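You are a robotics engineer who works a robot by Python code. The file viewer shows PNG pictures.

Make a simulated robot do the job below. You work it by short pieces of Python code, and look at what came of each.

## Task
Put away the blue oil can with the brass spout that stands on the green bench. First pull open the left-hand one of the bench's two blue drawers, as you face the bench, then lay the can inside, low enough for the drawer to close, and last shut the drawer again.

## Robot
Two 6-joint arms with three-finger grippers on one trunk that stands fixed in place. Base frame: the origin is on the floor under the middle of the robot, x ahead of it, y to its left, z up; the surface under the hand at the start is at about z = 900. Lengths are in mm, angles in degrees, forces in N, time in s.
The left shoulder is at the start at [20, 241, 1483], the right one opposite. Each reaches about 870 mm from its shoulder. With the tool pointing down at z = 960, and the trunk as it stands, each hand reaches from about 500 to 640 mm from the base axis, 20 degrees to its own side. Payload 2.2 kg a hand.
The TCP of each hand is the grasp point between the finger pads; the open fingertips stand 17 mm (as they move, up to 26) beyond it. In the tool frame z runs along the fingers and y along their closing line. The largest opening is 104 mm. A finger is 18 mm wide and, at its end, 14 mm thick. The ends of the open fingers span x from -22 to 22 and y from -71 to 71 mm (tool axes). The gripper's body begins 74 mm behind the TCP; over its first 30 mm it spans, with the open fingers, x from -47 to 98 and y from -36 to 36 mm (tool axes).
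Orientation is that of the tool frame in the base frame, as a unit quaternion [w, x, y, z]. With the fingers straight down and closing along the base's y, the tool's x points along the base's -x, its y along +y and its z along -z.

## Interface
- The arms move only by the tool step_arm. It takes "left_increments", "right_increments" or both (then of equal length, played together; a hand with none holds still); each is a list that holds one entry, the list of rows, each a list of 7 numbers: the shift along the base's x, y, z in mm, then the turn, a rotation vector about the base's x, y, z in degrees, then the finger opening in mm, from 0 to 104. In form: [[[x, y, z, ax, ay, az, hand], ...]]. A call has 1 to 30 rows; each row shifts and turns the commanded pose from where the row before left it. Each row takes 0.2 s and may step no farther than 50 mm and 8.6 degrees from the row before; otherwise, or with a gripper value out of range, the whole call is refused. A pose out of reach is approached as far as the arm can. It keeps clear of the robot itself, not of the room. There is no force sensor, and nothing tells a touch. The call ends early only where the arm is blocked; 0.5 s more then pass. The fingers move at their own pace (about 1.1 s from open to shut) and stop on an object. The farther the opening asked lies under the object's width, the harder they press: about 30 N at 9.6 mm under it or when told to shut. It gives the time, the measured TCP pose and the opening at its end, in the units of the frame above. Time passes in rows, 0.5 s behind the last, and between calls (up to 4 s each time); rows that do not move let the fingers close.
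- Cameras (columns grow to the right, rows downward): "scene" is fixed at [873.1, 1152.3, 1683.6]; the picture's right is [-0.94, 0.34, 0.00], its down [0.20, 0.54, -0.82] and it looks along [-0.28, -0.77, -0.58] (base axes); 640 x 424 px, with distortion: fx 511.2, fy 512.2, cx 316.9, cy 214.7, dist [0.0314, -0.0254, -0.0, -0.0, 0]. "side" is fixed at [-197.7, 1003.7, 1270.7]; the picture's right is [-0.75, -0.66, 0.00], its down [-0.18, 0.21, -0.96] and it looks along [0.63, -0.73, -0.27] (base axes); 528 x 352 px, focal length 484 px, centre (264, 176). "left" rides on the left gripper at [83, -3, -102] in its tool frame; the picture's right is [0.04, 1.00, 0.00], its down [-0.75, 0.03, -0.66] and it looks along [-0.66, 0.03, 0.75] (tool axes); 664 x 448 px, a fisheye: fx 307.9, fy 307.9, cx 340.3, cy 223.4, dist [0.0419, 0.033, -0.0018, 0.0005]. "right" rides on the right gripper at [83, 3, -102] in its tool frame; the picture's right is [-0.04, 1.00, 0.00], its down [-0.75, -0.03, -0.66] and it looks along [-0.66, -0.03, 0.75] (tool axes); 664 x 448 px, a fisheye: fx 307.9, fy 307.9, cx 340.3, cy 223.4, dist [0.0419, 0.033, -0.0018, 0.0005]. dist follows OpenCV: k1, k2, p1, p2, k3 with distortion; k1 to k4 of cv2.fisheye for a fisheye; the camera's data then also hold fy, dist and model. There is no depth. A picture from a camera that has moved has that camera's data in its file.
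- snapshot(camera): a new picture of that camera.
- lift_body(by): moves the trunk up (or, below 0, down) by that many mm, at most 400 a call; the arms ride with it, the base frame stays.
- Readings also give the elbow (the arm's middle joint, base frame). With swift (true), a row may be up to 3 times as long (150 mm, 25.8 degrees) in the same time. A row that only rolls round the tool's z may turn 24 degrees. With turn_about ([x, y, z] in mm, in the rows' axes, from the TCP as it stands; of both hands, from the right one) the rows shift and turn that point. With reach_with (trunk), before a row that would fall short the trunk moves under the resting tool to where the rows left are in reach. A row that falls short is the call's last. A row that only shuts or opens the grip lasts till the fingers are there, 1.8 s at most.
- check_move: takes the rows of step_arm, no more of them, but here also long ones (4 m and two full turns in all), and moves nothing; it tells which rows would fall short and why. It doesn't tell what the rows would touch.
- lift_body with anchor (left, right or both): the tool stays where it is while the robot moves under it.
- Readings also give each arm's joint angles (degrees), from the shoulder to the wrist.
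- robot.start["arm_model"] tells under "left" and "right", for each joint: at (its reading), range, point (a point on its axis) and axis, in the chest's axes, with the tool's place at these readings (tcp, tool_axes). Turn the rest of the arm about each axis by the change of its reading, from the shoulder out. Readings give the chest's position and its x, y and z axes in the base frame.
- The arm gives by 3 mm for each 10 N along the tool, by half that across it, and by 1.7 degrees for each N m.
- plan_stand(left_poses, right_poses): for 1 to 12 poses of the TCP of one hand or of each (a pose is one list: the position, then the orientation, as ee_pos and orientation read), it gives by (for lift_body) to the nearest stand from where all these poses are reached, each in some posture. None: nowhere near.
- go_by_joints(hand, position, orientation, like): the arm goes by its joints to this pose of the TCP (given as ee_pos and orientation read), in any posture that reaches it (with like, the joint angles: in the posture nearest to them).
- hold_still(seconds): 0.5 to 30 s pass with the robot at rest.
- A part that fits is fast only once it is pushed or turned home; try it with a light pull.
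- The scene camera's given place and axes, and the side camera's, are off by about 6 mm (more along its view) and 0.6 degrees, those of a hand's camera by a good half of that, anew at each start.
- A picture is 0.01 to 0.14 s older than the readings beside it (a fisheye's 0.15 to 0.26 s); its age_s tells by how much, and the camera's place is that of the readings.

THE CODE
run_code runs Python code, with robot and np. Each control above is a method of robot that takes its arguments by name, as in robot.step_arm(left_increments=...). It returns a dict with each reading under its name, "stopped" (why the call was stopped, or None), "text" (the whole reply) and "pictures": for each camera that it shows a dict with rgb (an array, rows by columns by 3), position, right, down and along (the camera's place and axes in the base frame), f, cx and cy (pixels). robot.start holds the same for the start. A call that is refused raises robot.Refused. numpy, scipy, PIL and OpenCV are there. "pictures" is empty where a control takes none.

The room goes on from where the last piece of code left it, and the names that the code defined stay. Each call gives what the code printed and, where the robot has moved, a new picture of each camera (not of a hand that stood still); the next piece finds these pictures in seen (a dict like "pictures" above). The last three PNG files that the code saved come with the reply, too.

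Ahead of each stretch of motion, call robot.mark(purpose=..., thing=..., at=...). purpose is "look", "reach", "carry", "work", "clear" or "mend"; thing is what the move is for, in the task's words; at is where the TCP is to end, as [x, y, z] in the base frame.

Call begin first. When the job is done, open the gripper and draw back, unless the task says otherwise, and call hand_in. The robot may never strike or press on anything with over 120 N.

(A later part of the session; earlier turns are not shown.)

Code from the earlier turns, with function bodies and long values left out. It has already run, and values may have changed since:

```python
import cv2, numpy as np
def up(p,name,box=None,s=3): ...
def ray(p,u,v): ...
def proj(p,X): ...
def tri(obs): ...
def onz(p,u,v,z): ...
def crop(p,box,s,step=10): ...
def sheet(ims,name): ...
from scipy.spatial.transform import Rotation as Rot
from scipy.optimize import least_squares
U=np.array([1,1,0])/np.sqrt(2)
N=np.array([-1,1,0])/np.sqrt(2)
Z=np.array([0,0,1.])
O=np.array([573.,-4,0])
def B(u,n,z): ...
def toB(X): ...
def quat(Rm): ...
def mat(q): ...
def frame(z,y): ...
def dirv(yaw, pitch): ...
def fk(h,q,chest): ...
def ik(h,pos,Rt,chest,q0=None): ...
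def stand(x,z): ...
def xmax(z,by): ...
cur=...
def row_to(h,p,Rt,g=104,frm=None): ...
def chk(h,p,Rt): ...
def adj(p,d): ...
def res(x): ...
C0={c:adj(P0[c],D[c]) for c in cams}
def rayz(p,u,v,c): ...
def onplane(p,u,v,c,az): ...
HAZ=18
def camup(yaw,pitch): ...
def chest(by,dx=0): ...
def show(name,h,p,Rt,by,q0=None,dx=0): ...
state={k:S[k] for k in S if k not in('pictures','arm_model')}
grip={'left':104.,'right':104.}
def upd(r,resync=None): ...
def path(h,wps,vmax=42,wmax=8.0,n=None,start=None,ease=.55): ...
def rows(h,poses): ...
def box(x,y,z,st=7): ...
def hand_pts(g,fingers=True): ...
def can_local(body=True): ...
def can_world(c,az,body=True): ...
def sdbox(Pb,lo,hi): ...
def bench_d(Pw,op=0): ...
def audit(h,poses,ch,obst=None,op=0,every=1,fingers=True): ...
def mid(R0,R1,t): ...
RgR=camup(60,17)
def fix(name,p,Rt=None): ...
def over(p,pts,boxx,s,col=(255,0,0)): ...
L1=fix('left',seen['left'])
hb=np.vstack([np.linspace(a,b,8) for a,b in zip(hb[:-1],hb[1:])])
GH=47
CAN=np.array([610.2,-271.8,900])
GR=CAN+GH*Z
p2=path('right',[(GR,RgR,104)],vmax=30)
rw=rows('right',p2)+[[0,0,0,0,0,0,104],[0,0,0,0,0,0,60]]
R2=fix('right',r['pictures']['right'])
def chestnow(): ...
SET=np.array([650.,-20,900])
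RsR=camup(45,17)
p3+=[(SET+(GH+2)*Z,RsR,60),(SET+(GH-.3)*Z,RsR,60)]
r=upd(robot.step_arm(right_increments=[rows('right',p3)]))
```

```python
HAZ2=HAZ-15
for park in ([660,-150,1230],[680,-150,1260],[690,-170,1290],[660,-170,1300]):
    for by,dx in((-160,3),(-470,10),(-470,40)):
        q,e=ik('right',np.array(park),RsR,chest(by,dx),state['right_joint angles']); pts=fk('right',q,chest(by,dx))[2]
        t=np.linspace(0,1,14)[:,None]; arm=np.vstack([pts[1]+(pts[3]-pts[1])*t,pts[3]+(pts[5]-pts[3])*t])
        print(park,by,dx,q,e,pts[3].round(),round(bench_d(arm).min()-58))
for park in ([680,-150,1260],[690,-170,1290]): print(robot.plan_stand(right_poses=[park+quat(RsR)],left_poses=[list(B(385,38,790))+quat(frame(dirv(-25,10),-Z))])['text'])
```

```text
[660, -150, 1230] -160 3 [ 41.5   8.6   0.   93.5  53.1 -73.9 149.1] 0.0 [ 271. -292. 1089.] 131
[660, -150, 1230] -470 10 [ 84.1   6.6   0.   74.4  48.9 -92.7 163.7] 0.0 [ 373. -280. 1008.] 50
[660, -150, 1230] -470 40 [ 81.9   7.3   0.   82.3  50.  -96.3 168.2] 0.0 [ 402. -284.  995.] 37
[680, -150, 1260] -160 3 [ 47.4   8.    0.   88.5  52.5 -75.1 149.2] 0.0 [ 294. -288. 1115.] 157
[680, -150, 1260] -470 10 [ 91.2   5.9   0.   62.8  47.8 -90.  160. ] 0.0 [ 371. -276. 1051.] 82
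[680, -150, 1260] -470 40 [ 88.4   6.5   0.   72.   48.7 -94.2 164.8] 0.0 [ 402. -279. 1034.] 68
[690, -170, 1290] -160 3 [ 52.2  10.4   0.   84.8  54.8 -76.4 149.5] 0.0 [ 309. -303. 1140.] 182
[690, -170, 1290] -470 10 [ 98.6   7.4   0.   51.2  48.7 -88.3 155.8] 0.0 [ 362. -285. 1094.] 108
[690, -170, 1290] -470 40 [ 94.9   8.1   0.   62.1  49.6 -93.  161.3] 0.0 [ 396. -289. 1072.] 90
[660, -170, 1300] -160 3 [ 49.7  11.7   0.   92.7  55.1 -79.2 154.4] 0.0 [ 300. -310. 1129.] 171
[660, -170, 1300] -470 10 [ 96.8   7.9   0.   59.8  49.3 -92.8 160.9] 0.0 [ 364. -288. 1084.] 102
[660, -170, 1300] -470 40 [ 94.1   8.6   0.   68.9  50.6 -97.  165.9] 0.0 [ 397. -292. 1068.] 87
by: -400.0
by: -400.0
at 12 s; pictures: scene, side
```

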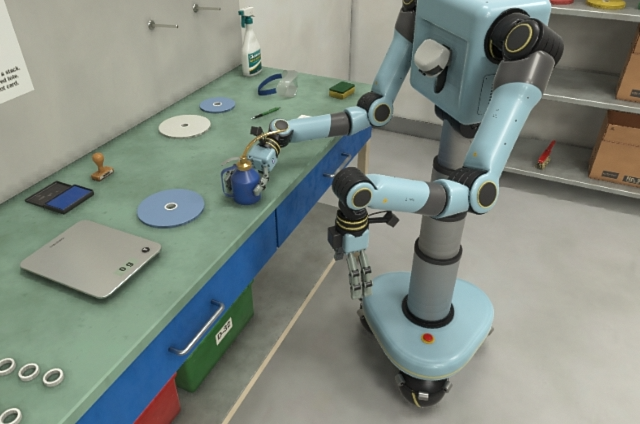

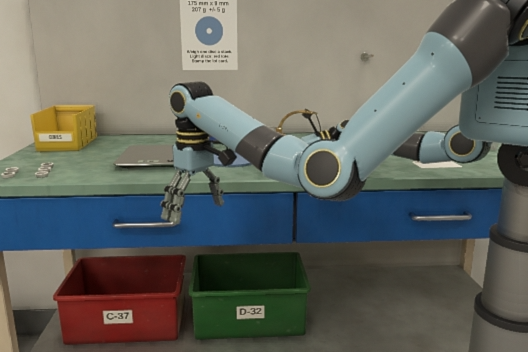

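```python
BY2=-320
Rpark=camup(38,-8); PARK=np.array([700,-150,1335.])
Rpark=Rpark@Rot.from_euler('z',0,degrees=True).as_matrix()
for by,dx in((-160,3),(-480,10),(-480,40)):
    q,e=ik('right',PARK,Rpark,chest(by,dx),state['right_joint angles']); pts=fk('right',q,chest(by,dx))[2]
    t=np.linspace(0,1,14)[:,None]; arm=np.vstack([pts[1]+(pts[3]-pts[1])*t,pts[3]+(pts[5]-pts[3])*t]); print(q,e,pts[3].round(),round(bench_d(arm).min()-58))
g0=SET+GH*Z; zt=RsR[:,2]
pr=path('right',[(g0-70*zt,RsR,104),(g0-150*zt+[8,-12,25],RsR,104),(np.array([590,-160,1130.]),mid(RsR,Rpark,.4),104),(PARK,Rpark,104)],start=(*cur['right'],104),vmax=44)
audit('right',pr,chestnow(),can_world(SET,HAZ2))
Rh=frame(dirv(-27,10),-Z); HG=B(388,40,789.5); hpre=HG-105*Rh[:,2]
pl=path('left',[((cur['left'][0]+hpre-BY2*Z)/2+[15,0,-25],mid(cur['left'][1],Rh,.5),80),(hpre-BY2*Z,Rh,56)],n=len(pr))
audit('left',pl,chestnow(),can_world(SET,HAZ2),every=2)
rr=[[0,0,0,0,0,0,104]]+rows('right',pr); rl=[[0,0,0,0,0,0,104]]+rows('left',pl)
print(np.round(rl,1))
print(robot.check_move(right_increments=[rr],left_increments=[rl])['text'])
```

```text
[ 45.3   5.9   0.   89.3  59.6 -49.3 144.6] 0.0 [ 288. -276. 1105.] 147
[ 89.7   4.4   0.   65.2  47.9 -64.1 161.5] 0.0 [ 373. -267. 1032.] 66
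[ 87.    4.8   0.   74.1  46.4 -68.3 166.5] 0.0 [ 404. -269. 1016.] 54
 0 [639. -30. 950.] q[ 22.  -8.  72.  55. -47. 112.] e0 arm-bench 53 hand-bench 18 arm-can 109 hand-can 13
 1 [616. -53. 960.] q[ 17.  -6.  81.  54. -50. 116.] e0 arm-bench 58 hand-bench 28 arm-can 132 hand-can 20
 2 [590. -83. 976.] q[ 13.  -2.  90.  55. -54. 121.] e0 arm-bench 62 hand-bench 44 arm-can 163 hand-can 48
 3 [ 567. -113.  994.] q[ 10.   3.  97.  57. -56. 126.] e0 arm-bench 66 hand-bench 63 arm-can 198 hand-can 81
 4 [ 557. -138. 1025.] q[  9.   8. 103.  60. -56. 131.] e0 arm-bench 72 hand-bench 92 arm-can 224 hand-can 69
 5 [ 567. -151. 1064.] q[ 11.  10. 105.  62. -55. 134.] e0 arm-bench 73 hand-bench 124 arm-can 235 hand-can 60
 6 [ 580. -158. 1104.] q[ 14.  12. 106.  64. -54. 137.] e0 arm-bench 71 hand-bench 158 arm-can 242 hand-can 70
 7 [ 595. -160. 1144.] q[ 18.  12. 106.  63. -54. 140.] e0 arm-bench 71 hand-bench 192 arm-can 245 hand-can 88
 8 [ 612. -160. 1183.] q[ 23.  12. 105.  62. -53. 142.] e0 arm-bench 75 hand-bench 226 arm-can 249 hand-can 116
 9 [ 630. -159. 1221.] q[ 28.  11. 103.  62. -53. 144.] e0 arm-bench 85 hand-bench 260 arm-can 254 hand-can 150
10 [ 651. -158. 1258.] q[ 33.   9. 100.  61. -52. 145.] e0 arm-bench 100 hand-bench 291 arm-can 255 hand-can 183
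11 [ 673. -155. 1295.] q[ 38.   8.  96.  60. -51. 146.] e0 arm-bench 120 hand-bench 321 arm-can 254 hand-can 216
12 [ 692. -152. 1323.] q[ 43.   6.  92.  60. -50. 145.] e0 arm-bench 138 hand-bench 344 arm-can 250 hand-can 234
13 [ 700. -150. 1335.] q[ 45.   6.  89.  60. -49. 144.] e0 arm-bench 147 hand-bench 354 arm-can 248 hand-can 241
 0 [525. 399. 946.] q[  32.   22.   79.   22. -110.   -2.] e0 arm-bench 344 hand-bench 245 arm-can 379 hand-can 324
 2 [563. 391. 962.] q[  35.   25.   74.   34. -102.    6.] e0 arm-bench 360 hand-bench 218 arm-can 402 hand-can 313
 4 [602. 382. 985.] q[ 37.  27.  69.  46. -93.  13.] e0 arm-bench 373 hand-bench 200 arm-can 421 hand-can 306
 6 [ 637.  373. 1011.] q[ 38.  28.  67.  56. -82.  19.] e0 arm-bench 379 hand-bench 200 arm-can 431 hand-can 309
 8 [ 669.  364. 1042.] q[ 38.  28.  66.  65. -71.  25.] e0 arm-bench 378 hand-bench 205 arm-can 433 hand-can 322
10 [ 699.  355. 1081.] q[ 37.  27.  68.  71. -59.  31.] e0 arm-bench 371 hand-bench 192 arm-can 425 hand-can 328
12 [ 723.  347. 1120.] q[ 37.  25.  69.  74. -47.  37.] e0 arm-bench 360 hand-bench 203 arm-can 409 hand-can 313
13 [ 727.  346. 1128.] q[ 37.  24.  70.  75. -45.  38.] e0 arm-bench 356 hand-bench 208 arm-can 404 hand-can 309
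[[  0.    0.    0.    0.    0.    0.  104. ]
 [  7.6  -1.6   2.5  -2.   -1.2   1.5 102.6]
 [ 17.1  -3.6   6.4  -4.6  -2.8   3.4  99.5]
 [ 20.7  -4.4   9.4  -5.8  -3.6   4.2  95.6]
 [ 19.9  -4.4  10.7  -5.8  -3.6   4.2  91.7]
 [ 19.   -4.4  11.8  -5.8  -3.6   4.2  87.8]
 [ 18.1  -4.4  12.7  -5.8  -3.6   4.2  83.9]
 [ 17.2  -4.4  13.5  -5.8  -3.6   4.2  80. ]
 [ 16.4  -4.4  14.8  -5.8  -3.6   4.2  76.1]
 [ 15.8  -4.4  16.7  -5.8  -3.6   4.2  72.2]
 [ 15.1  -4.4  18.4  -5.8  -3.6   4.2  68.3]
 [ 14.3  -4.4  19.9  -5.8  -3.6   4.2  64.4]
 [ 13.6  -4.4  21.2  -5.8  -3.6   4.2  60.5]
 [ 10.2  -3.6  17.8  -4.6  -2.8   3.4  57.4]
 [  4.3  -1.6   8.   -2.   -1.2   1.5  56. ]]
every row is in reach
at 12 s; pictures: scene, side
```

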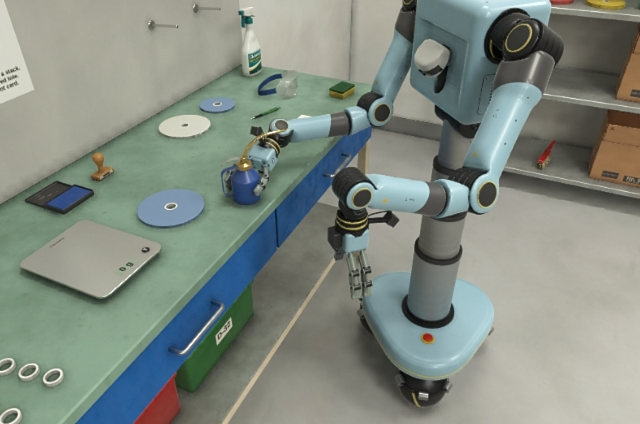

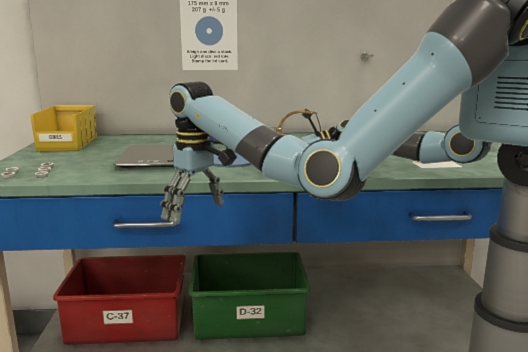

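```python
best=None
for roll in(-30,30):
    Rp=camup(42,8)@Rot.from_euler('z',roll,degrees=True).as_matrix(); Pp=np.array([535,-285,1320.])+213*Rp[:,2]
    q,e=ik('right',Pp,Rp,chest(-480,30),state['right_joint angles']); print(roll,q,e,Pp.round())
    if e<1 and(best is None or abs(q[6])<best[0]): best=(abs(q[6]),Pp,Rp)
_,PARK,Rpark=best
pr=path('right',[(g0-70*zt,RsR,104),(g0-150*zt+[8,-12,25],RsR,104),(np.array([590,-160,1130.]),mid(RsR,Rpark,.25),104),(PARK,Rpark,104)],start=(*cur['right'],104),vmax=44)
pl=path('left',[((cur['left'][0]+hpre-BY2*Z)/2+[15,0,-25],mid(cur['left'][1],Rh,.5),80),(hpre-BY2*Z,Rh,56)],n=len(pr))
audit('right',pr,chestnow(),can_world(SET,HAZ2),every=3)
rr=[[0,0,0,0,0,0,104]]*2+rows('right',pr); rl=[[0,0,0,0,0,0,104]]*2+rows('left',pl)
t_=robot.check_move(right_increments=[rr],left_increments=[rl])['text']; print(t_)
if t_.startswith('every'):
    robot.mark(purpose='clear',thing='blue oil can',at=[float(x) for x in PARK])
    r=upd(robot.step_arm(right_increments=[rr],left_increments=[rl])); grip['right']=104; grip['left']=56
```

```text
-30 [ 90.4   5.1   0.   68.1  46.9 -83.3 134.3] 0.0 [ 692. -144. 1290.]
30 [106.6   6.5   0.   32.1  54.9 -77.1 172. ] 66.0 [ 692. -144. 1290.]
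 0 [639. -30. 950.] q[ 22.  -8.  72.  55. -47. 112.] e0 arm-bench 53 hand-bench 18 arm-can 109 hand-can 13
 3 [ 567. -113.  994.] q[ 10.   3.  98.  57. -56. 126.] e0 arm-bench 67 hand-bench 63 arm-can 198 hand-can 81
 6 [ 580. -158. 1105.] q[ 17.  12. 106.  59. -62. 136.] e0 arm-bench 71 hand-bench 168 arm-can 245 hand-can 72
 9 [ 637. -157. 1219.] q[ 34.  10. 101.  56. -66. 130.] e0 arm-bench 102 hand-bench 272 arm-can 265 hand-can 133
12 [ 692. -144. 1290.] q[ 47.   7.  89.  53. -66. 119.] e0 arm-bench 156 hand-bench 338 arm-can 256 hand-can 190
every row is in reach
Traceback (most recent call last):
  File "code21", line 15, in <module>
    r=upd(robot.step_arm(right_increments=[rr],left_increments=[rl])); grip['right']=104; grip['left']=56
          ~~~~~~~~~~~~~~^^^^^^^^^^^^^^^^^^^^^^^^^^^^^^^^^^^^^^^^^^^^
Refused: row 5 steps farther than a row can; nothing moved
at 12 s; pictures: scene, side
```

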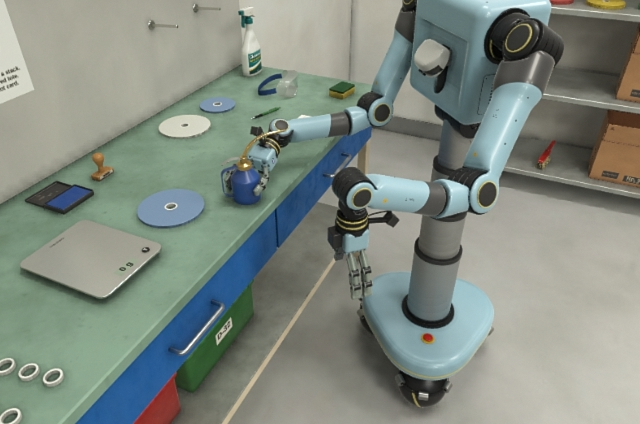

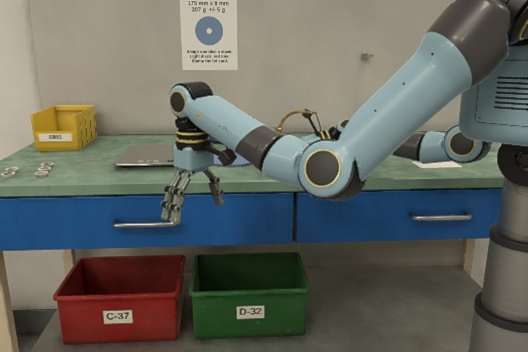

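```python
pr=path('right',[(g0-70*zt,RsR,104),(g0-150*zt+[8,-12,25],RsR,104),(np.array([590,-160,1130.]),mid(RsR,Rpark,.25),104),(PARK,Rpark,104)],start=(*cur['right'],104),n=15)
pl=path('left',[((cur['left'][0]+hpre-BY2*Z)/2+[15,0,-25],mid(cur['left'][1],Rh,.5),80),(hpre-BY2*Z,Rh,56)],n=15)
rr=[[0,0,0,0,0,0,104]]*2+rows('right',pr); rl=[[0,0,0,0,0,0,104]]*2+rows('left',pl)
def mx(rw): a=np.array(rw); return np.linalg.norm(a[:,:3],axis=1).max().round(1),np.linalg.norm(a[:,3:6],axis=1).max().round(1)
print(mx(rr),mx(rl))
robot.mark(purpose='clear',thing='blue oil can',at=[float(x) for x in PARK])
r=upd(robot.step_arm(right_increments=[rr],left_increments=[rl])); grip['right']=104; grip['left']=56
```

```text
(np.float64(36.2), np.float64(4.5)) (np.float64(23.7), np.float64(7.4))
stopped: None
  time 17.6
  left_ee_pos [727.5, 343.6, 1127.6]
  left_finger_gap 55.8
  left_joint angles [37.7, 24.3, 0.0, 70.5, 73.7, -45.1, 39.5]
  right_ee_pos [690.6, -143.5, 1290.0]
  right_finger_gap 103.8
  right_joint angles [47.9, 6.6, 0.0, 89.3, 53.2, -66.1, 120.0]
  chest position [4.8, 0.3, 1324.5]
  chest axes [[0.9999, 0.0, -0.0167], [0.0, 1.0, -0.0001], [0.0167, 0.0001, 0.9999]]
at 18 s; pictures: scene, right, left, side
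```

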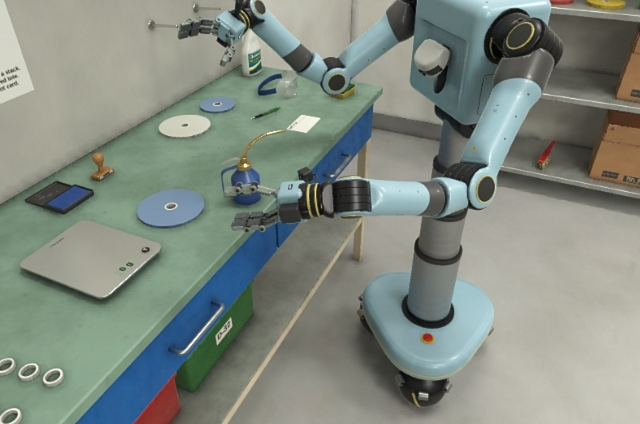

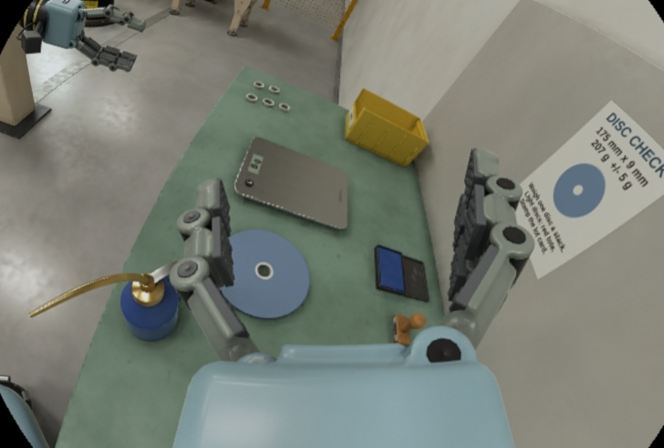

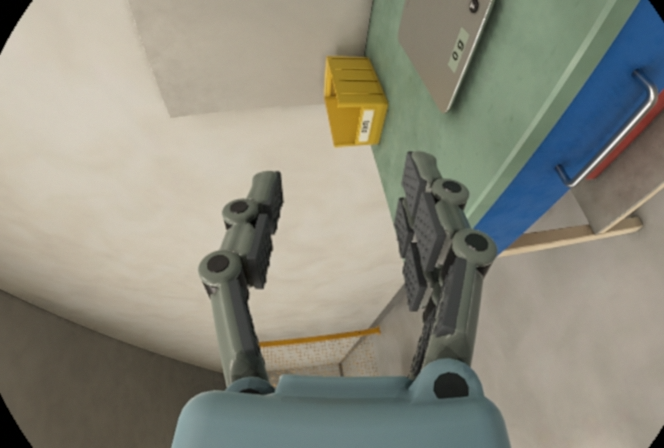

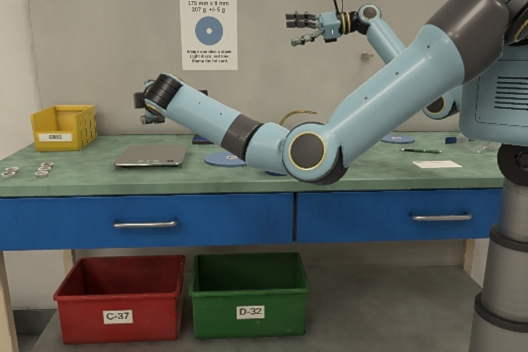

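```python
R3=fix('right',seen['right']); L3=fix('left',seen['left']); Sc3=fix('scene',seen['scene'])
robot.mark(purpose='reach',thing='left-hand blue drawer',at=[float(x) for x in HG])
r=upd(robot.lift_body(by=BY2,anchor='right')); print(r['text'])
```

```text
stopped: None
  time 23.1
  left_ee_pos [727.7, 343.3, 809.2]
  left_finger_gap 55.8
  left_joint angles [39.5, 29.5, 0.0, 85.2, 72.7, -43.8, 49.2]
  right_ee_pos [690.6, -143.0, 1290.4]
  right_finger_gap 103.8
  right_joint angles [101.7, 5.4, 0.0, 74.5, 46.9, -86.9, 138.6]
  chest position [56.4, -0.5, 1004.3]
  chest axes [[0.9765, 0.0, -0.2157], [0.0, 1.0, -0.0001], [0.2157, 0.0001, 0.9765]]
time: 23.1
left_ee_pos: [727.7, 343.3, 809.2]
left_orientation: [0.336, -0.402, 0.654, -0.546]
left_finger_gap: 55.8
left_joint angles: [39.5, 29.5, 0.0, 85.2, 72.7, -43.8, 49.2]
left_elbow: [238.9, 411.6, 750.8]
right_ee_pos: [690.6, -143.0, 1290.4]
right_orientation: [-0.072, 0.613, 0.442, 0.652]
right_finger_gap: 103.8
right_joint angles: [101.7, 5.4, 0.0, 74.5, 46.9, -86.9, 138.6]
right_elbow: [417.9, -273.8, 1026.2]
trunk travel left (down, up): [-195.0, 547.0]
chest position: [56.4, -0.5, 1004.3]
chest axes: [[0.9765, 0.0, -0.2157], [0.0, 1.0, -0.0001], [0.2157, 0.0001, 0.9765]]
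at 23 s; pictures: scene, left, side
```

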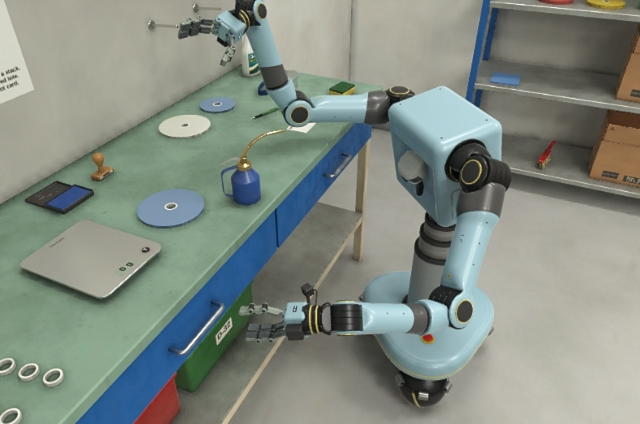

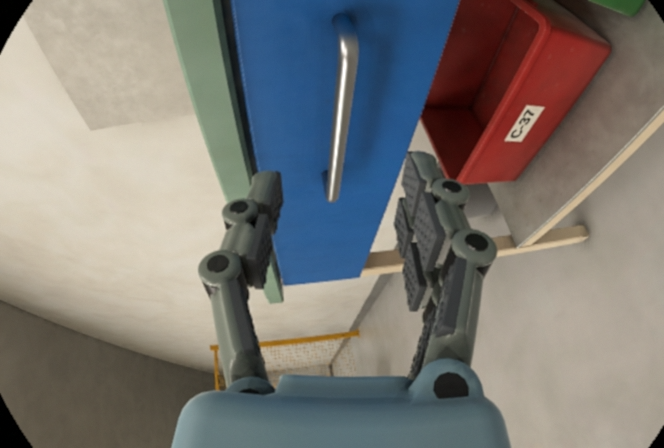

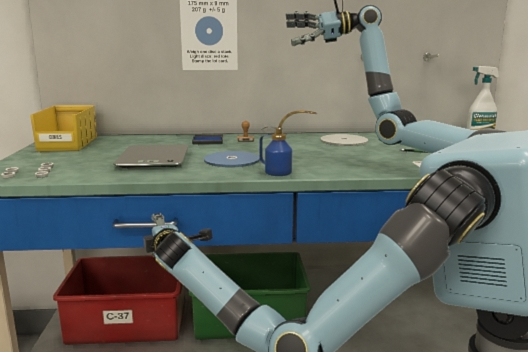

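```python
L4=fix('left',seen['left'])
sheet([over(L4,hb,(290,0,400,220),4),over(L3,hb,(540,50,664,210),5)],'a.png')
_fk=fk
def fk(h,q,ch):
    if isinstance(ch,tuple):
        c,A=ch; p,Rm,pts=_fk(h,q,np.zeros(3)); return A@p+c,A@Rm,[A@x+c for x in pts]
    return _fk(h,q,ch)
def chestnow(): return (np.array(state['chest position']),np.array(state['chest axes']).T)
print(fk('left',state['left_joint angles'],chestnow())[0],cur['left'][0])
for u_,yw,pt in((388,-27,10),(400,-33,6),(410,-35,6),(400,-38,5),(400,-45,5)):
    Rt=frame(dirv(yw,pt),-Z); print(u_,yw,pt,ik('left',B(u_,39,789.5),Rt,chestnow(),state['left_joint angles']),ik('left',B(u_,329,789.5),Rt,chestnow(),state['left_joint angles']))
```

```text
[726.12152522 343.09542137 809.42101547] [727.7 343.3 809.2]
388 -27 10 (array([ 55.7,  16.6,   0. ,  59.1,  70.7, -42.4,  32.7]), 0.0) (array([ 15.8,  61.4,   0. ,  83.9, 132.3, -33.8,  16.2]), 0.0)
400 -33 6 (array([ 61.5,  17.9,   0. ,  45.4,  87.9, -47. ,  13.7]), 0.0) (array([ 24.3,  55.9,   0. ,  72.8, 134.3, -47.8,   8.2]), 0.0)
410 -35 6 (array([ 66.5,  18.3,   0. ,  36. ,  91.6, -50.2,   6.9]), 0.0) (array([ 29.4,  53.8,   0. ,  67.1, 131.1, -54. ,   7.9]), 0.0)
400 -38 5 (array([ 66.5,  18.5,   0. ,  35.2,  93.9, -53.2,   4.6]), 0.0) (array([ 29.4,  53.6,   0. ,  66.3, 133. , -57.3,   6. ]), 0.0)
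400 -45 5 (array([ 79.4,  18.8,   0. ,  10.6,  97.3, -62.9, -10.1]), 5.2) (array([ 37.8,  50.7,   0. ,  56.5, 128.3, -70.6,   4.2]), 0.0)
at 23 s; pictures: a.png
```

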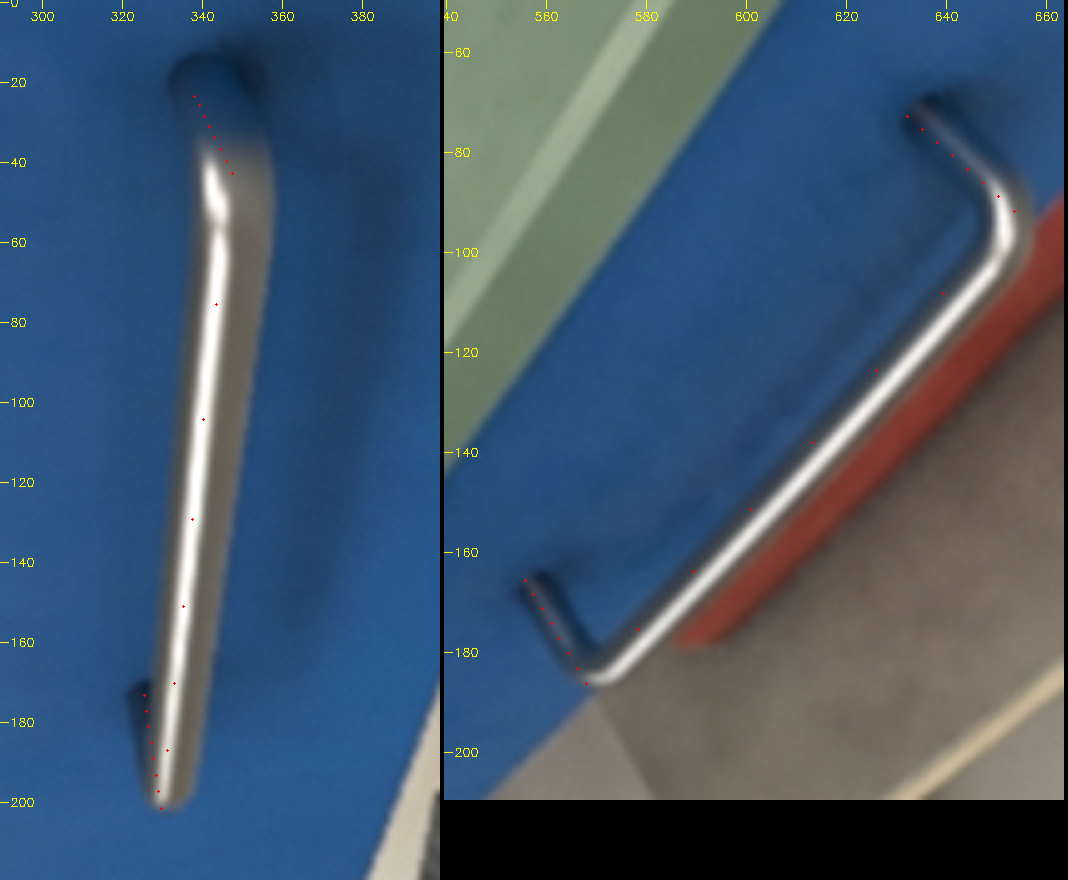

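```python
L0=C0['left']
a=tri([(L4,340,22),(L3,635.5,72),(L0,242.8,226)]); b=tri([(L4,326,174),(L3,557,166.5),(L0,305.5,268.5),(L1,298.5,338)])
print(a,toB(a[0]),b,toB(b[0]))
def barfit(obs):
    def res(x):
        out=[]
        for p,u,v in obs:
            o,d=ray(p,u,v); P_=B(410,x[0],x[1]); c=np.cross(d,U); out.append((P_-o)@c/np.linalg.norm(c))
        return out
    s=least_squares(res,[35,790]); return s.x.round(1),s.fun.round(1)
print(barfit([(L4,345.5,80),(L4,341,120),(L4,336,160),(L3,630,123.5),(L3,600,156),(L1,270,308),(L0,285,237.5)]))
Rh2=frame(dirv(-34,6),-Z); HG=B(402,40,788)
pa=path('left',[(HG-45*Rh2[:,2],Rh2,48),(HG,Rh2,48)],vmax=30)
audit('left',pa,chestnow())
print(bench_d(hand_pts(11)@Rh2.T+HG).min(), robot.check_move(left_increments=[rows('left',pa)])['text'])
```

```text
(array([804.2, 230.1, 789.3]), [0.5, 1.7, 2.1]) [329.    2.1 789.3] (array([917.6, 342.8, 790.7]), [1.5, 1.4, 0.3, 2.4]) [488.9   1.6 790.7]
(array([ 37.4, 789.1]), array([ 0.4,  0.6,  0.3,  0.7,  0.8, -1.8, -0.7]))
 0 [736. 343. 806.] q[ 42.  28.  82.  75. -44.  45.] e0 arm-bench 254 hand-bench 84
 1 [756. 341. 801.] q[ 46.  26.  74.  80. -46.  36.] e0 arm-bench 243 hand-bench 71
 2 [781. 336. 795.] q[ 52.  24.  62.  87. -48.  24.] e0 arm-bench 226 hand-bench 56
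 3 [806. 327. 791.] q[ 58.  21.  52.  90. -49.  16.] e0 arm-bench 205 hand-bench 41
 4 [822. 315. 789.] q[ 61.  19.  45.  90. -49.  13.] e0 arm-bench 185 hand-bench 22
 5 [829. 309. 788.] q[ 63.  18.  43.  90. -48.  11.] e0 arm-bench 177 hand-bench 13
11.726077172651586 every row is in reach
at 23 s; pictures: scene, side
```

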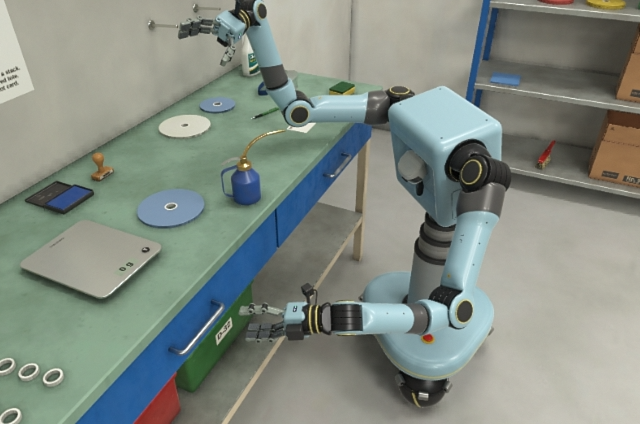

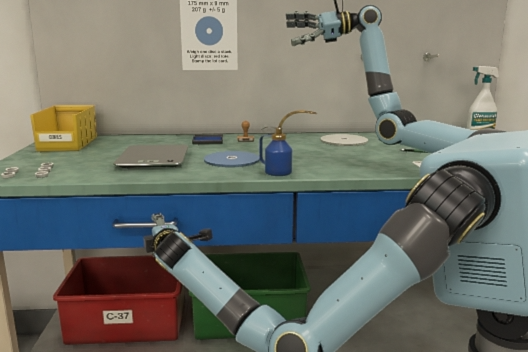

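```python
z_=dirv(-34,6); y_=np.cross(z_,U); y_*=-np.sign(y_[2]); Rh2=frame(z_,y_); HG=B(402,37,789)
robot.mark(purpose='reach',thing='left-hand blue drawer',at=[float(x) for x in HG])
pa=path('left',[(HG-45*Rh2[:,2],Rh2,48),(HG,Rh2,48)],vmax=30)
r=upd(robot.step_arm(left_increments=[rows('left',pa)+[[0,0,0,0,0,0,48],[0,0,0,0,0,0,0]]])); grip['left']=0
print(toB(cur['left'][0]))
```

```text
stopped: None
  time 25.7
  left_ee_pos [832.4, 306.3, 790.4]
  left_finger_gap 5.4
  left_joint angles [62.9, 17.9, 0.0, 43.1, 89.1, -47.9, 11.1]
  right_ee_pos [690.9, -143.0, 1289.9]
  right_finger_gap 103.8
  right_joint angles [101.6, 5.4, 0.0, 74.5, 47.0, -86.9, 138.6]
  chest position [56.5, -0.5, 1004.3]
  chest axes [[0.9765, 0.0, -0.2156], [-0.0001, 1.0, 0.0], [0.2156, 0.0001, 0.9765]]
[402.8  36.  790.4]
at 26 s; pictures: scene, left, side
```

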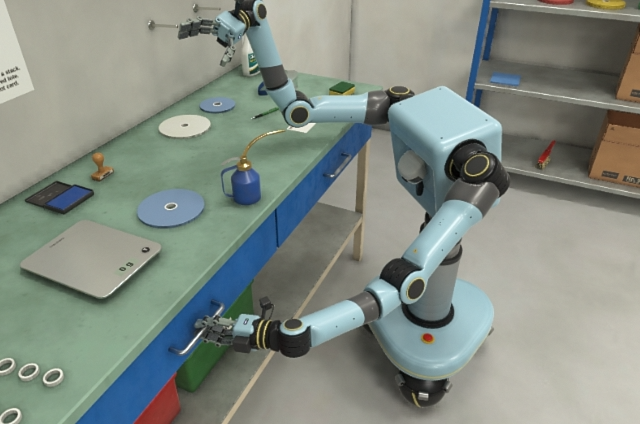

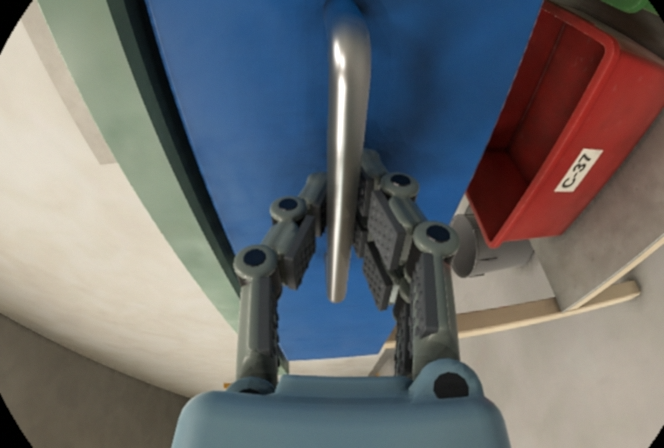

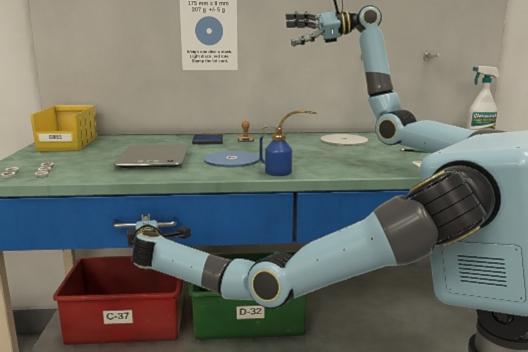

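```python
p0_,R0_=cur['left']; H0=p0_.copy()
pp=path('left',[(p0_+210*N,R0_,0)],vmax=24)
rw=rows('left',pp); print(np.round(np.array(rw)[:,:3]@N,1))
t_=robot.check_move(left_increments=[rw])['text']; print(t_)
if t_.startswith('every'):
    robot.mark(purpose='work',thing='left-hand blue drawer',at=[float(x) for x in p0_+210*N])
    r=upd(robot.step_arm(left_increments=[rw])); print(toB(cur['left'][0]))
```

```text
[ 7.9 18.1 22.6 22.6 22.6 22.6 22.6 22.6 22.6 18.1  7.9]
every row is in reach
stopped: None
  time 28.3
  left_ee_pos [683.1, 454.5, 790.6]
  left_finger_gap 5.4
  left_joint angles [36.6, 43.5, 0.0, 69.9, 114.2, -49.8, 16.5]
  right_ee_pos [690.7, -143.9, 1289.9]
  right_finger_gap 103.8
  right_joint angles [101.6, 5.5, 0.0, 74.5, 47.0, -86.9, 138.6]
  chest position [56.4, -0.8, 1004.3]
  chest axes [[0.9765, 0.0, -0.2157], [0.0001, 1.0, 0.0003], [0.2157, -0.0003, 0.9765]]
[402.1 246.4 790.6]
at 28 s; pictures: scene, left, side
```

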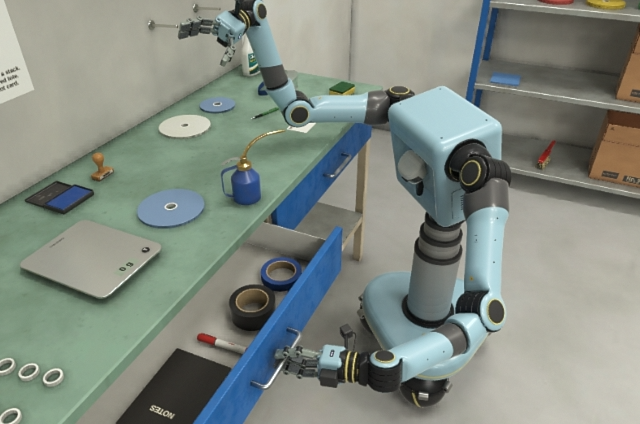

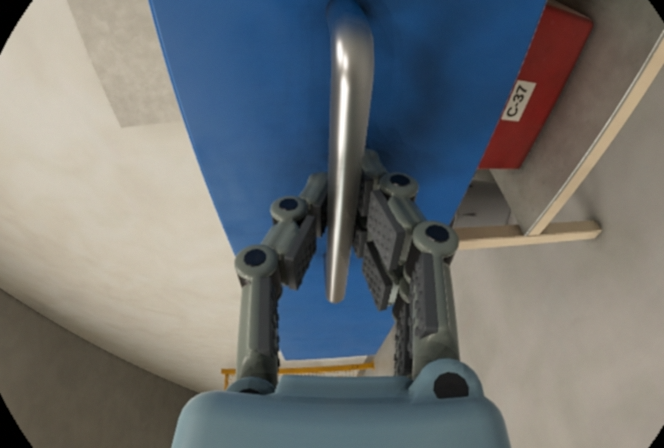

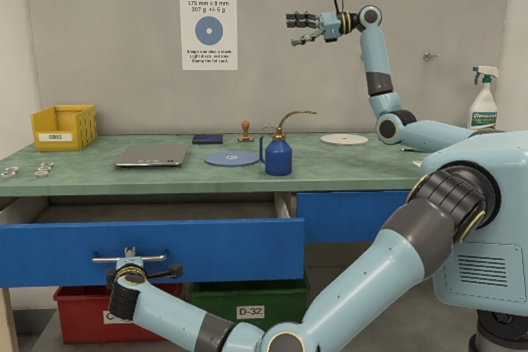

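```python
Sc5=fix('scene',seen['scene']); Sd5=fix('side',seen['side'])
sheet([crop(Sc5,(100,205,360,424),5,20)],'a.png'); sheet([crop(Sd5,(0,180,330,300),4.5,20)],'b.png')
def topview(p,z,ur=(-50,850),nr=(-250,400),s=1.5):
    uu,nn=np.meshgrid(np.arange(ur[1],ur[0],-1/s),np.arange(nr[0],nr[1],1/s))
    Pw=O+uu[...,None]*U+nn[...,None]*N+z*Z
    uv=proj(p,Pw.reshape(-1,3)).reshape(*uu.shape,2).astype(np.float32)
    im=cv2.remap(p['rgb'],uv[...,0],uv[...,1],cv2.INTER_CUBIC)
    for u_ in range(-100,900,50):
        x=int((ur[1]-u_)*s); cv2.line(im,(x,0),(x,12),(255,255,0),1); cv2.putText(im,str(u_),(x-12,26),0,.4,(255,255,0),1)
    for n_ in range(-400,500,50):
        y=int((n_-nr[0])*s); cv2.line(im,(0,y),(12,y),(255,255,0),1); cv2.putText(im,str(n_),(14,y+4),0,.4,(255,255,0),1)
    return im
sheet([topview(Sc5,728)],'c.png')
```

```text
at 28 s; pictures: a.png, b.png, c.png
```

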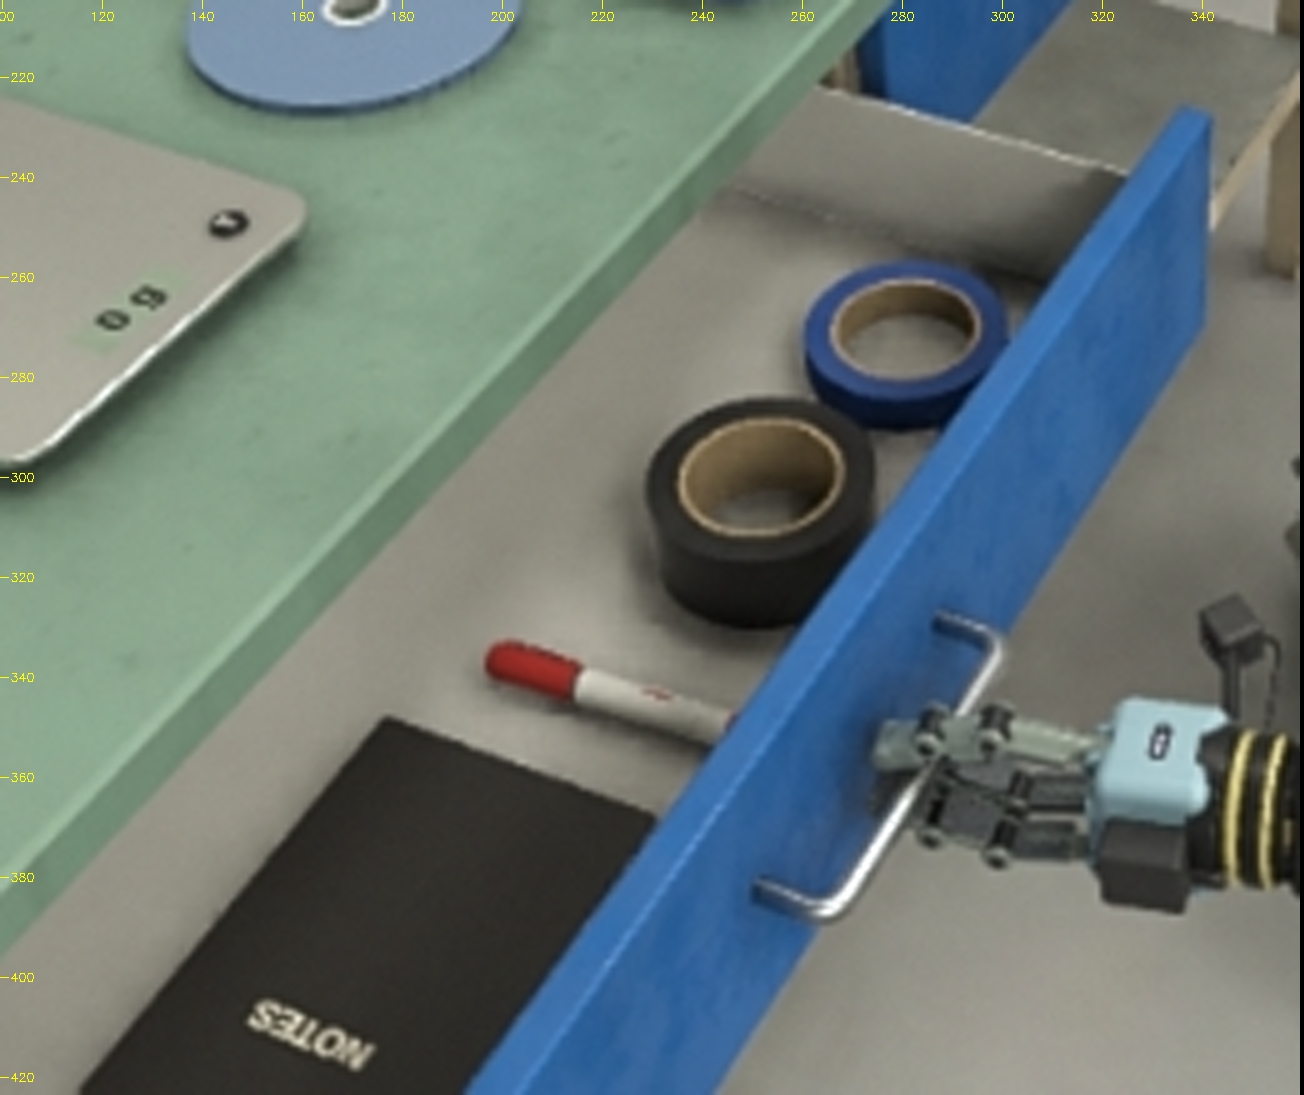

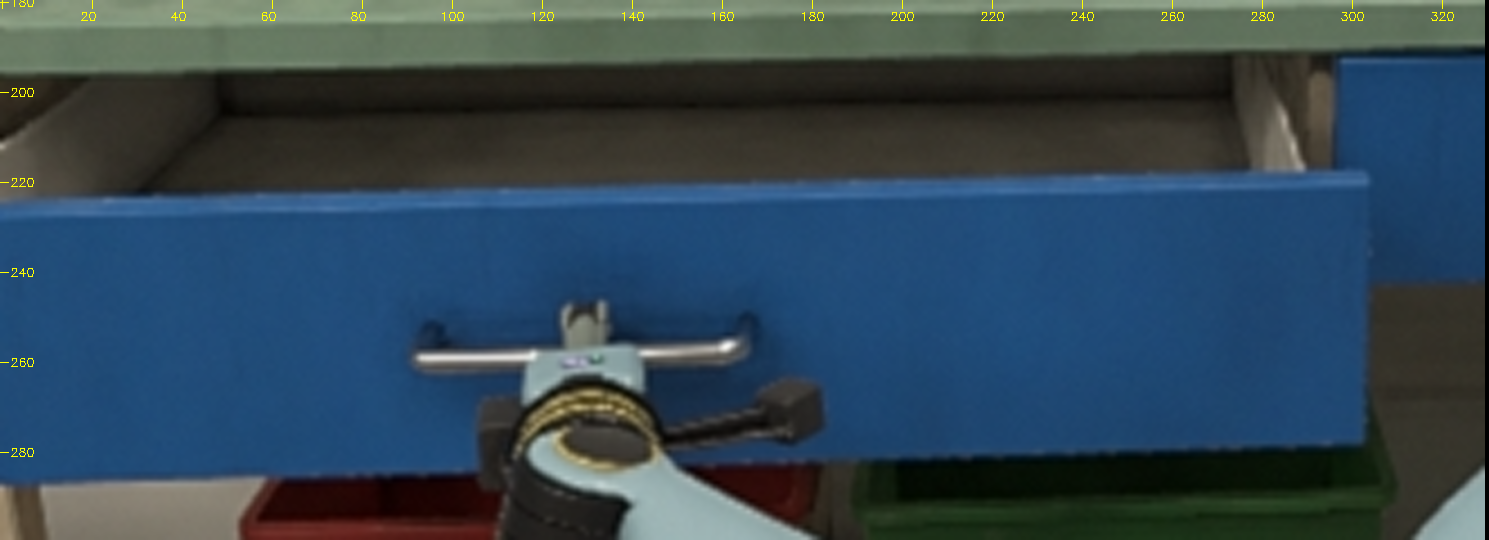

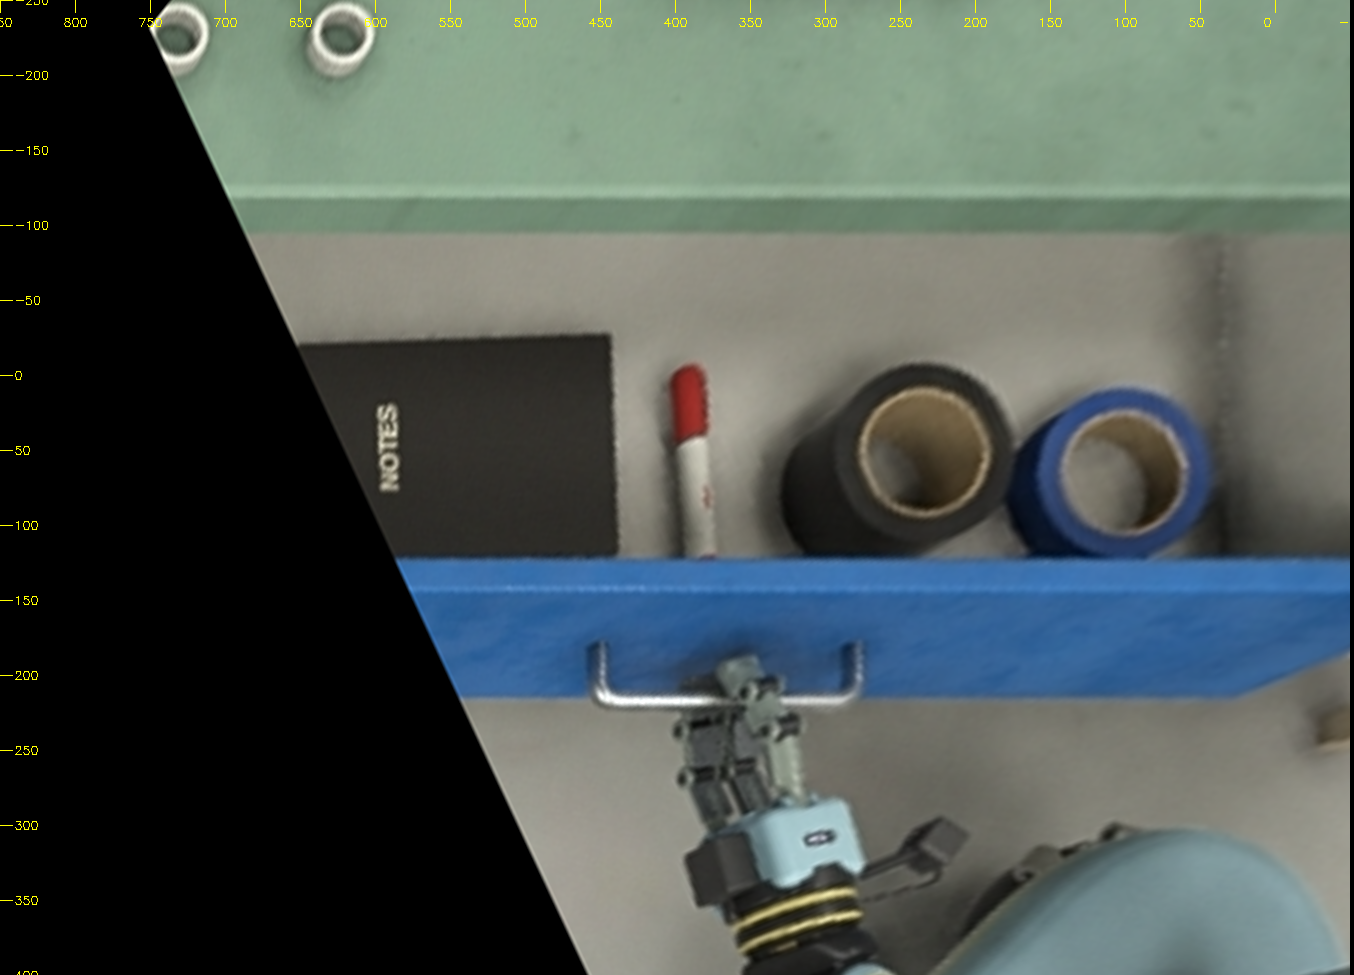

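```python
for z in(720,728,735):
    print(z,'back corners',toB(onz(Sd5,49,205,z)),toB(onz(Sd5,273.5,201.3,z)),'left wall foot',toB(onz(Sd5,32,221,z)),'right foot scene',toB(onz(Sc5,247,242.5,z)),toB(onz(Sc5,300,257,z)),'right foot side',toB(onz(Sd5,278,217,z)))
def onu(p,u,v,uu):
    o,d=ray(p,u,v); t=(uu-(o-O)@U)/(d@U); return toB(o+t*d)
def onn(p,u,v,nn):
    o,d=ray(p,u,v); t=(nn-(o-O)@N)/(d@N); return toB(o+t*d)
for uu in(20,30,40): print('wall top',uu,onu(Sc5,264,222,uu),onu(Sc5,324,240,uu),onu(Sd5,289,216,uu),onu(Sd5,278,194,uu))
print('front corner',tri([(Sc5,341.8,228),(Sd5,303.3,220)]),toB(tri([(Sc5,341.8,228),(Sd5,303.3,220)])[0]))
print('front back edge',toB(onz(Sc5,336,226,857)))
for nn in(10,15,20,25): print('bench edge',nn,onn(Sc5,180,301,nn),onn(Sc5,180,310,nn),onn(Sd5,200,185.5,nn),onn(Sd5,200,193,nn))
print('back of bench',toB(onz(Sc5,60,167,900)))
for op in(300,350,400,450):
    print(op,robot.check_move(left_increments=[[list(map(float,np.r_[(op-210)*N,0,0,0,0]))]])['text'],ik('left',H0+op*N,R0_,chestnow(),state['left_joint angles']))
```

```text
720 back corners [ 795.5 -341.5  720. ] [  31.2 -327.6  720. ] left wall foot [ 794.9 -192.9  720. ] right foot scene [ 26.9 -89.9 720. ] [ 19.3  84.4 720. ] right foot side [  30.1 -175.3  720. ]
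728 back corners [ 786.4 -318.3  728. ] [  33.2 -304.6  728. ] left wall foot [ 785.9 -171.9  728. ] right foot scene [ 35.1 -84.2 728. ] [ 27.7  88.7 728. ] right foot side [  32.  -154.5  728. ]
735 back corners [ 778.5 -297.9  735. ] [  34.9 -284.4  735. ] left wall foot [ 778.  -153.4  735. ] right foot scene [ 42.4 -79.1 735. ] [ 35.1  92.5 735. ] right foot side [  33.9 -136.3  735. ]
wall top 20 [ 20.  -29.2 810.9] [ 20.  160.1 808.7] [ 20.   28.4 800.5] [  20.  -283.5  760.9]
wall top 30 [ 30.  -22.9 819.5] [ 30.  164.5 817.4] [ 30.  109.8 831.7] [  30.  -181.4  794.7]
wall top 40 [ 40.  -16.6 828.2] [ 40.  168.9 826. ] [ 40.  191.2 862.8] [ 40.  -79.3 828.5]
front corner (array([432.8, 148.1, 857.5]), [0.5, 0.5]) [  8.4 206.7 857.5]
front back edge [  6.8 189.1 857. ]
bench edge 10 [439.6  10.  893.2] [445.  10. 871.] [258.7  10.  886.8] [259.4  10.  865.7]
bench edge 15 [444.5  15.  899.8] [449.9  15.  877.8] [258.3  15.  888.3] [259.1  15.  867.3]
bench edge 20 [449.5  20.  906.4] [454.8  20.  884.7] [258.   20.  889.8] [258.7  20.  868.9]
bench edge 25 [454.4  25.  913.1] [459.7  25.  891.5] [257.6  25.  891.4] [258.4  25.  870.5]
back of bench [ 140.5 -655.6  900. ]
300 every row is in reach (array([ 24.9,  56.3,   0. ,  70.9, 135.5, -50. ,   6.4]), 0.0)
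350 every row is in reach (array([ 17.3,  63.3,   0. ,  69.6, 149.4, -51.7,  -1.6]), 0.0)
400 every row is in reach (array([  9. ,  69.9,   0. ,  66.7, 163.3, -55.5,  -9.9]), 0.0)
450 left hand would fall short: row 1 (row 1: joint 4 at its end (1 is at the shoulder); short by 51.0 mm and 0.0 degrees; another posture of the arm reaches the last pose; with reach_with the robot looks for a place from which the rows are in reach) (array([  9.9,  70.7,   0. ,  57.3, 164. , -65.7, -11.4]), 10.4)
at 28 s; pictures: scene, side
```

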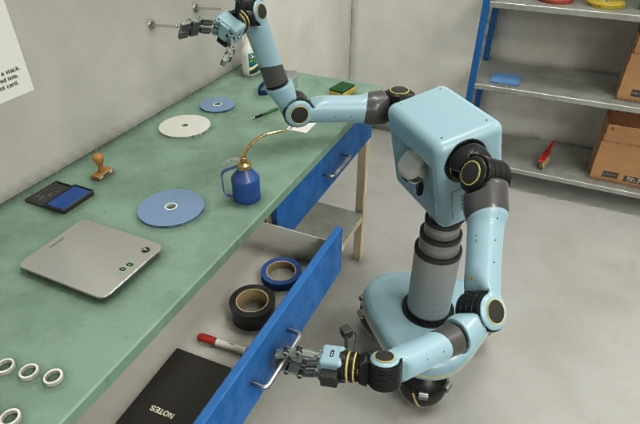

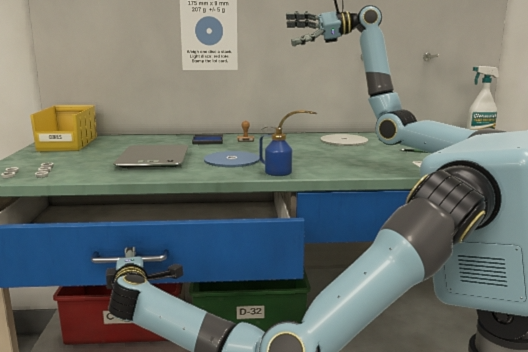

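```python
robot.mark(purpose='work',thing='left-hand blue drawer',at=[float(x) for x in H0+370*N])
def opn(): return float((cur['left'][0]-H0)@N)
for tgt,fr in((295,[.1,.23,.27,.25,.15]),(320,[.5,.5]),(345,[.5,.5]),(370,[.5,.5])):
    d_=H0+tgt*N-cur['left'][0]
    r=robot.step_arm(left_increments=[[list(map(float,np.r_[d_*f_,0,0,0,0])) for f_ in fr]])
    for k in r:
        if k!='pictures': state[k]=r[k]
    cur['left']=(np.array(r['left_ee_pos']),mat(r['left_orientation']))
    print(tgt,round(opn(),1),r['left_finger_gap'],r['stopped'],r['left_joint angles'])
    if r['stopped'] or opn()<tgt-3 or abs(r['left_finger_gap']-5.4)>1.5: break
upd(r);
```

```text
295 296.3 5.4 None [25.0, 56.0, 0.0, 71.5, 134.9, -49.7, 7.0]
320 321.5 5.4 None [22.0, 59.1, 0.0, 70.6, 141.0, -50.9, 3.4]
345 343.3 4.7 None [18.7, 62.2, 0.0, 69.6, 147.2, -52.2, -0.3]
370 369.0 5.1 None [14.9, 65.5, 0.0, 68.0, 153.9, -54.2, -4.4]
stopped: None
  time 32.4
  left_ee_pos [571.0, 566.7, 791.4]
  left_finger_gap 5.1
  left_joint angles [14.9, 65.5, 0.0, 68.0, 153.9, -54.2, -4.4]
  right_ee_pos [690.3, -144.5, 1291.7]
  right_finger_gap 103.8
  right_joint angles [101.7, 5.5, 0.0, 74.4, 47.0, -86.9, 138.6]
  chest position [56.1, -2.7, 1003.6]
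  chest axes [[0.9767, 0.0004, -0.2146], [-0.0002, 1.0, 0.0011], [0.2146, -0.001, 0.9767]]
at 32 s; pictures: scene, left, side
```

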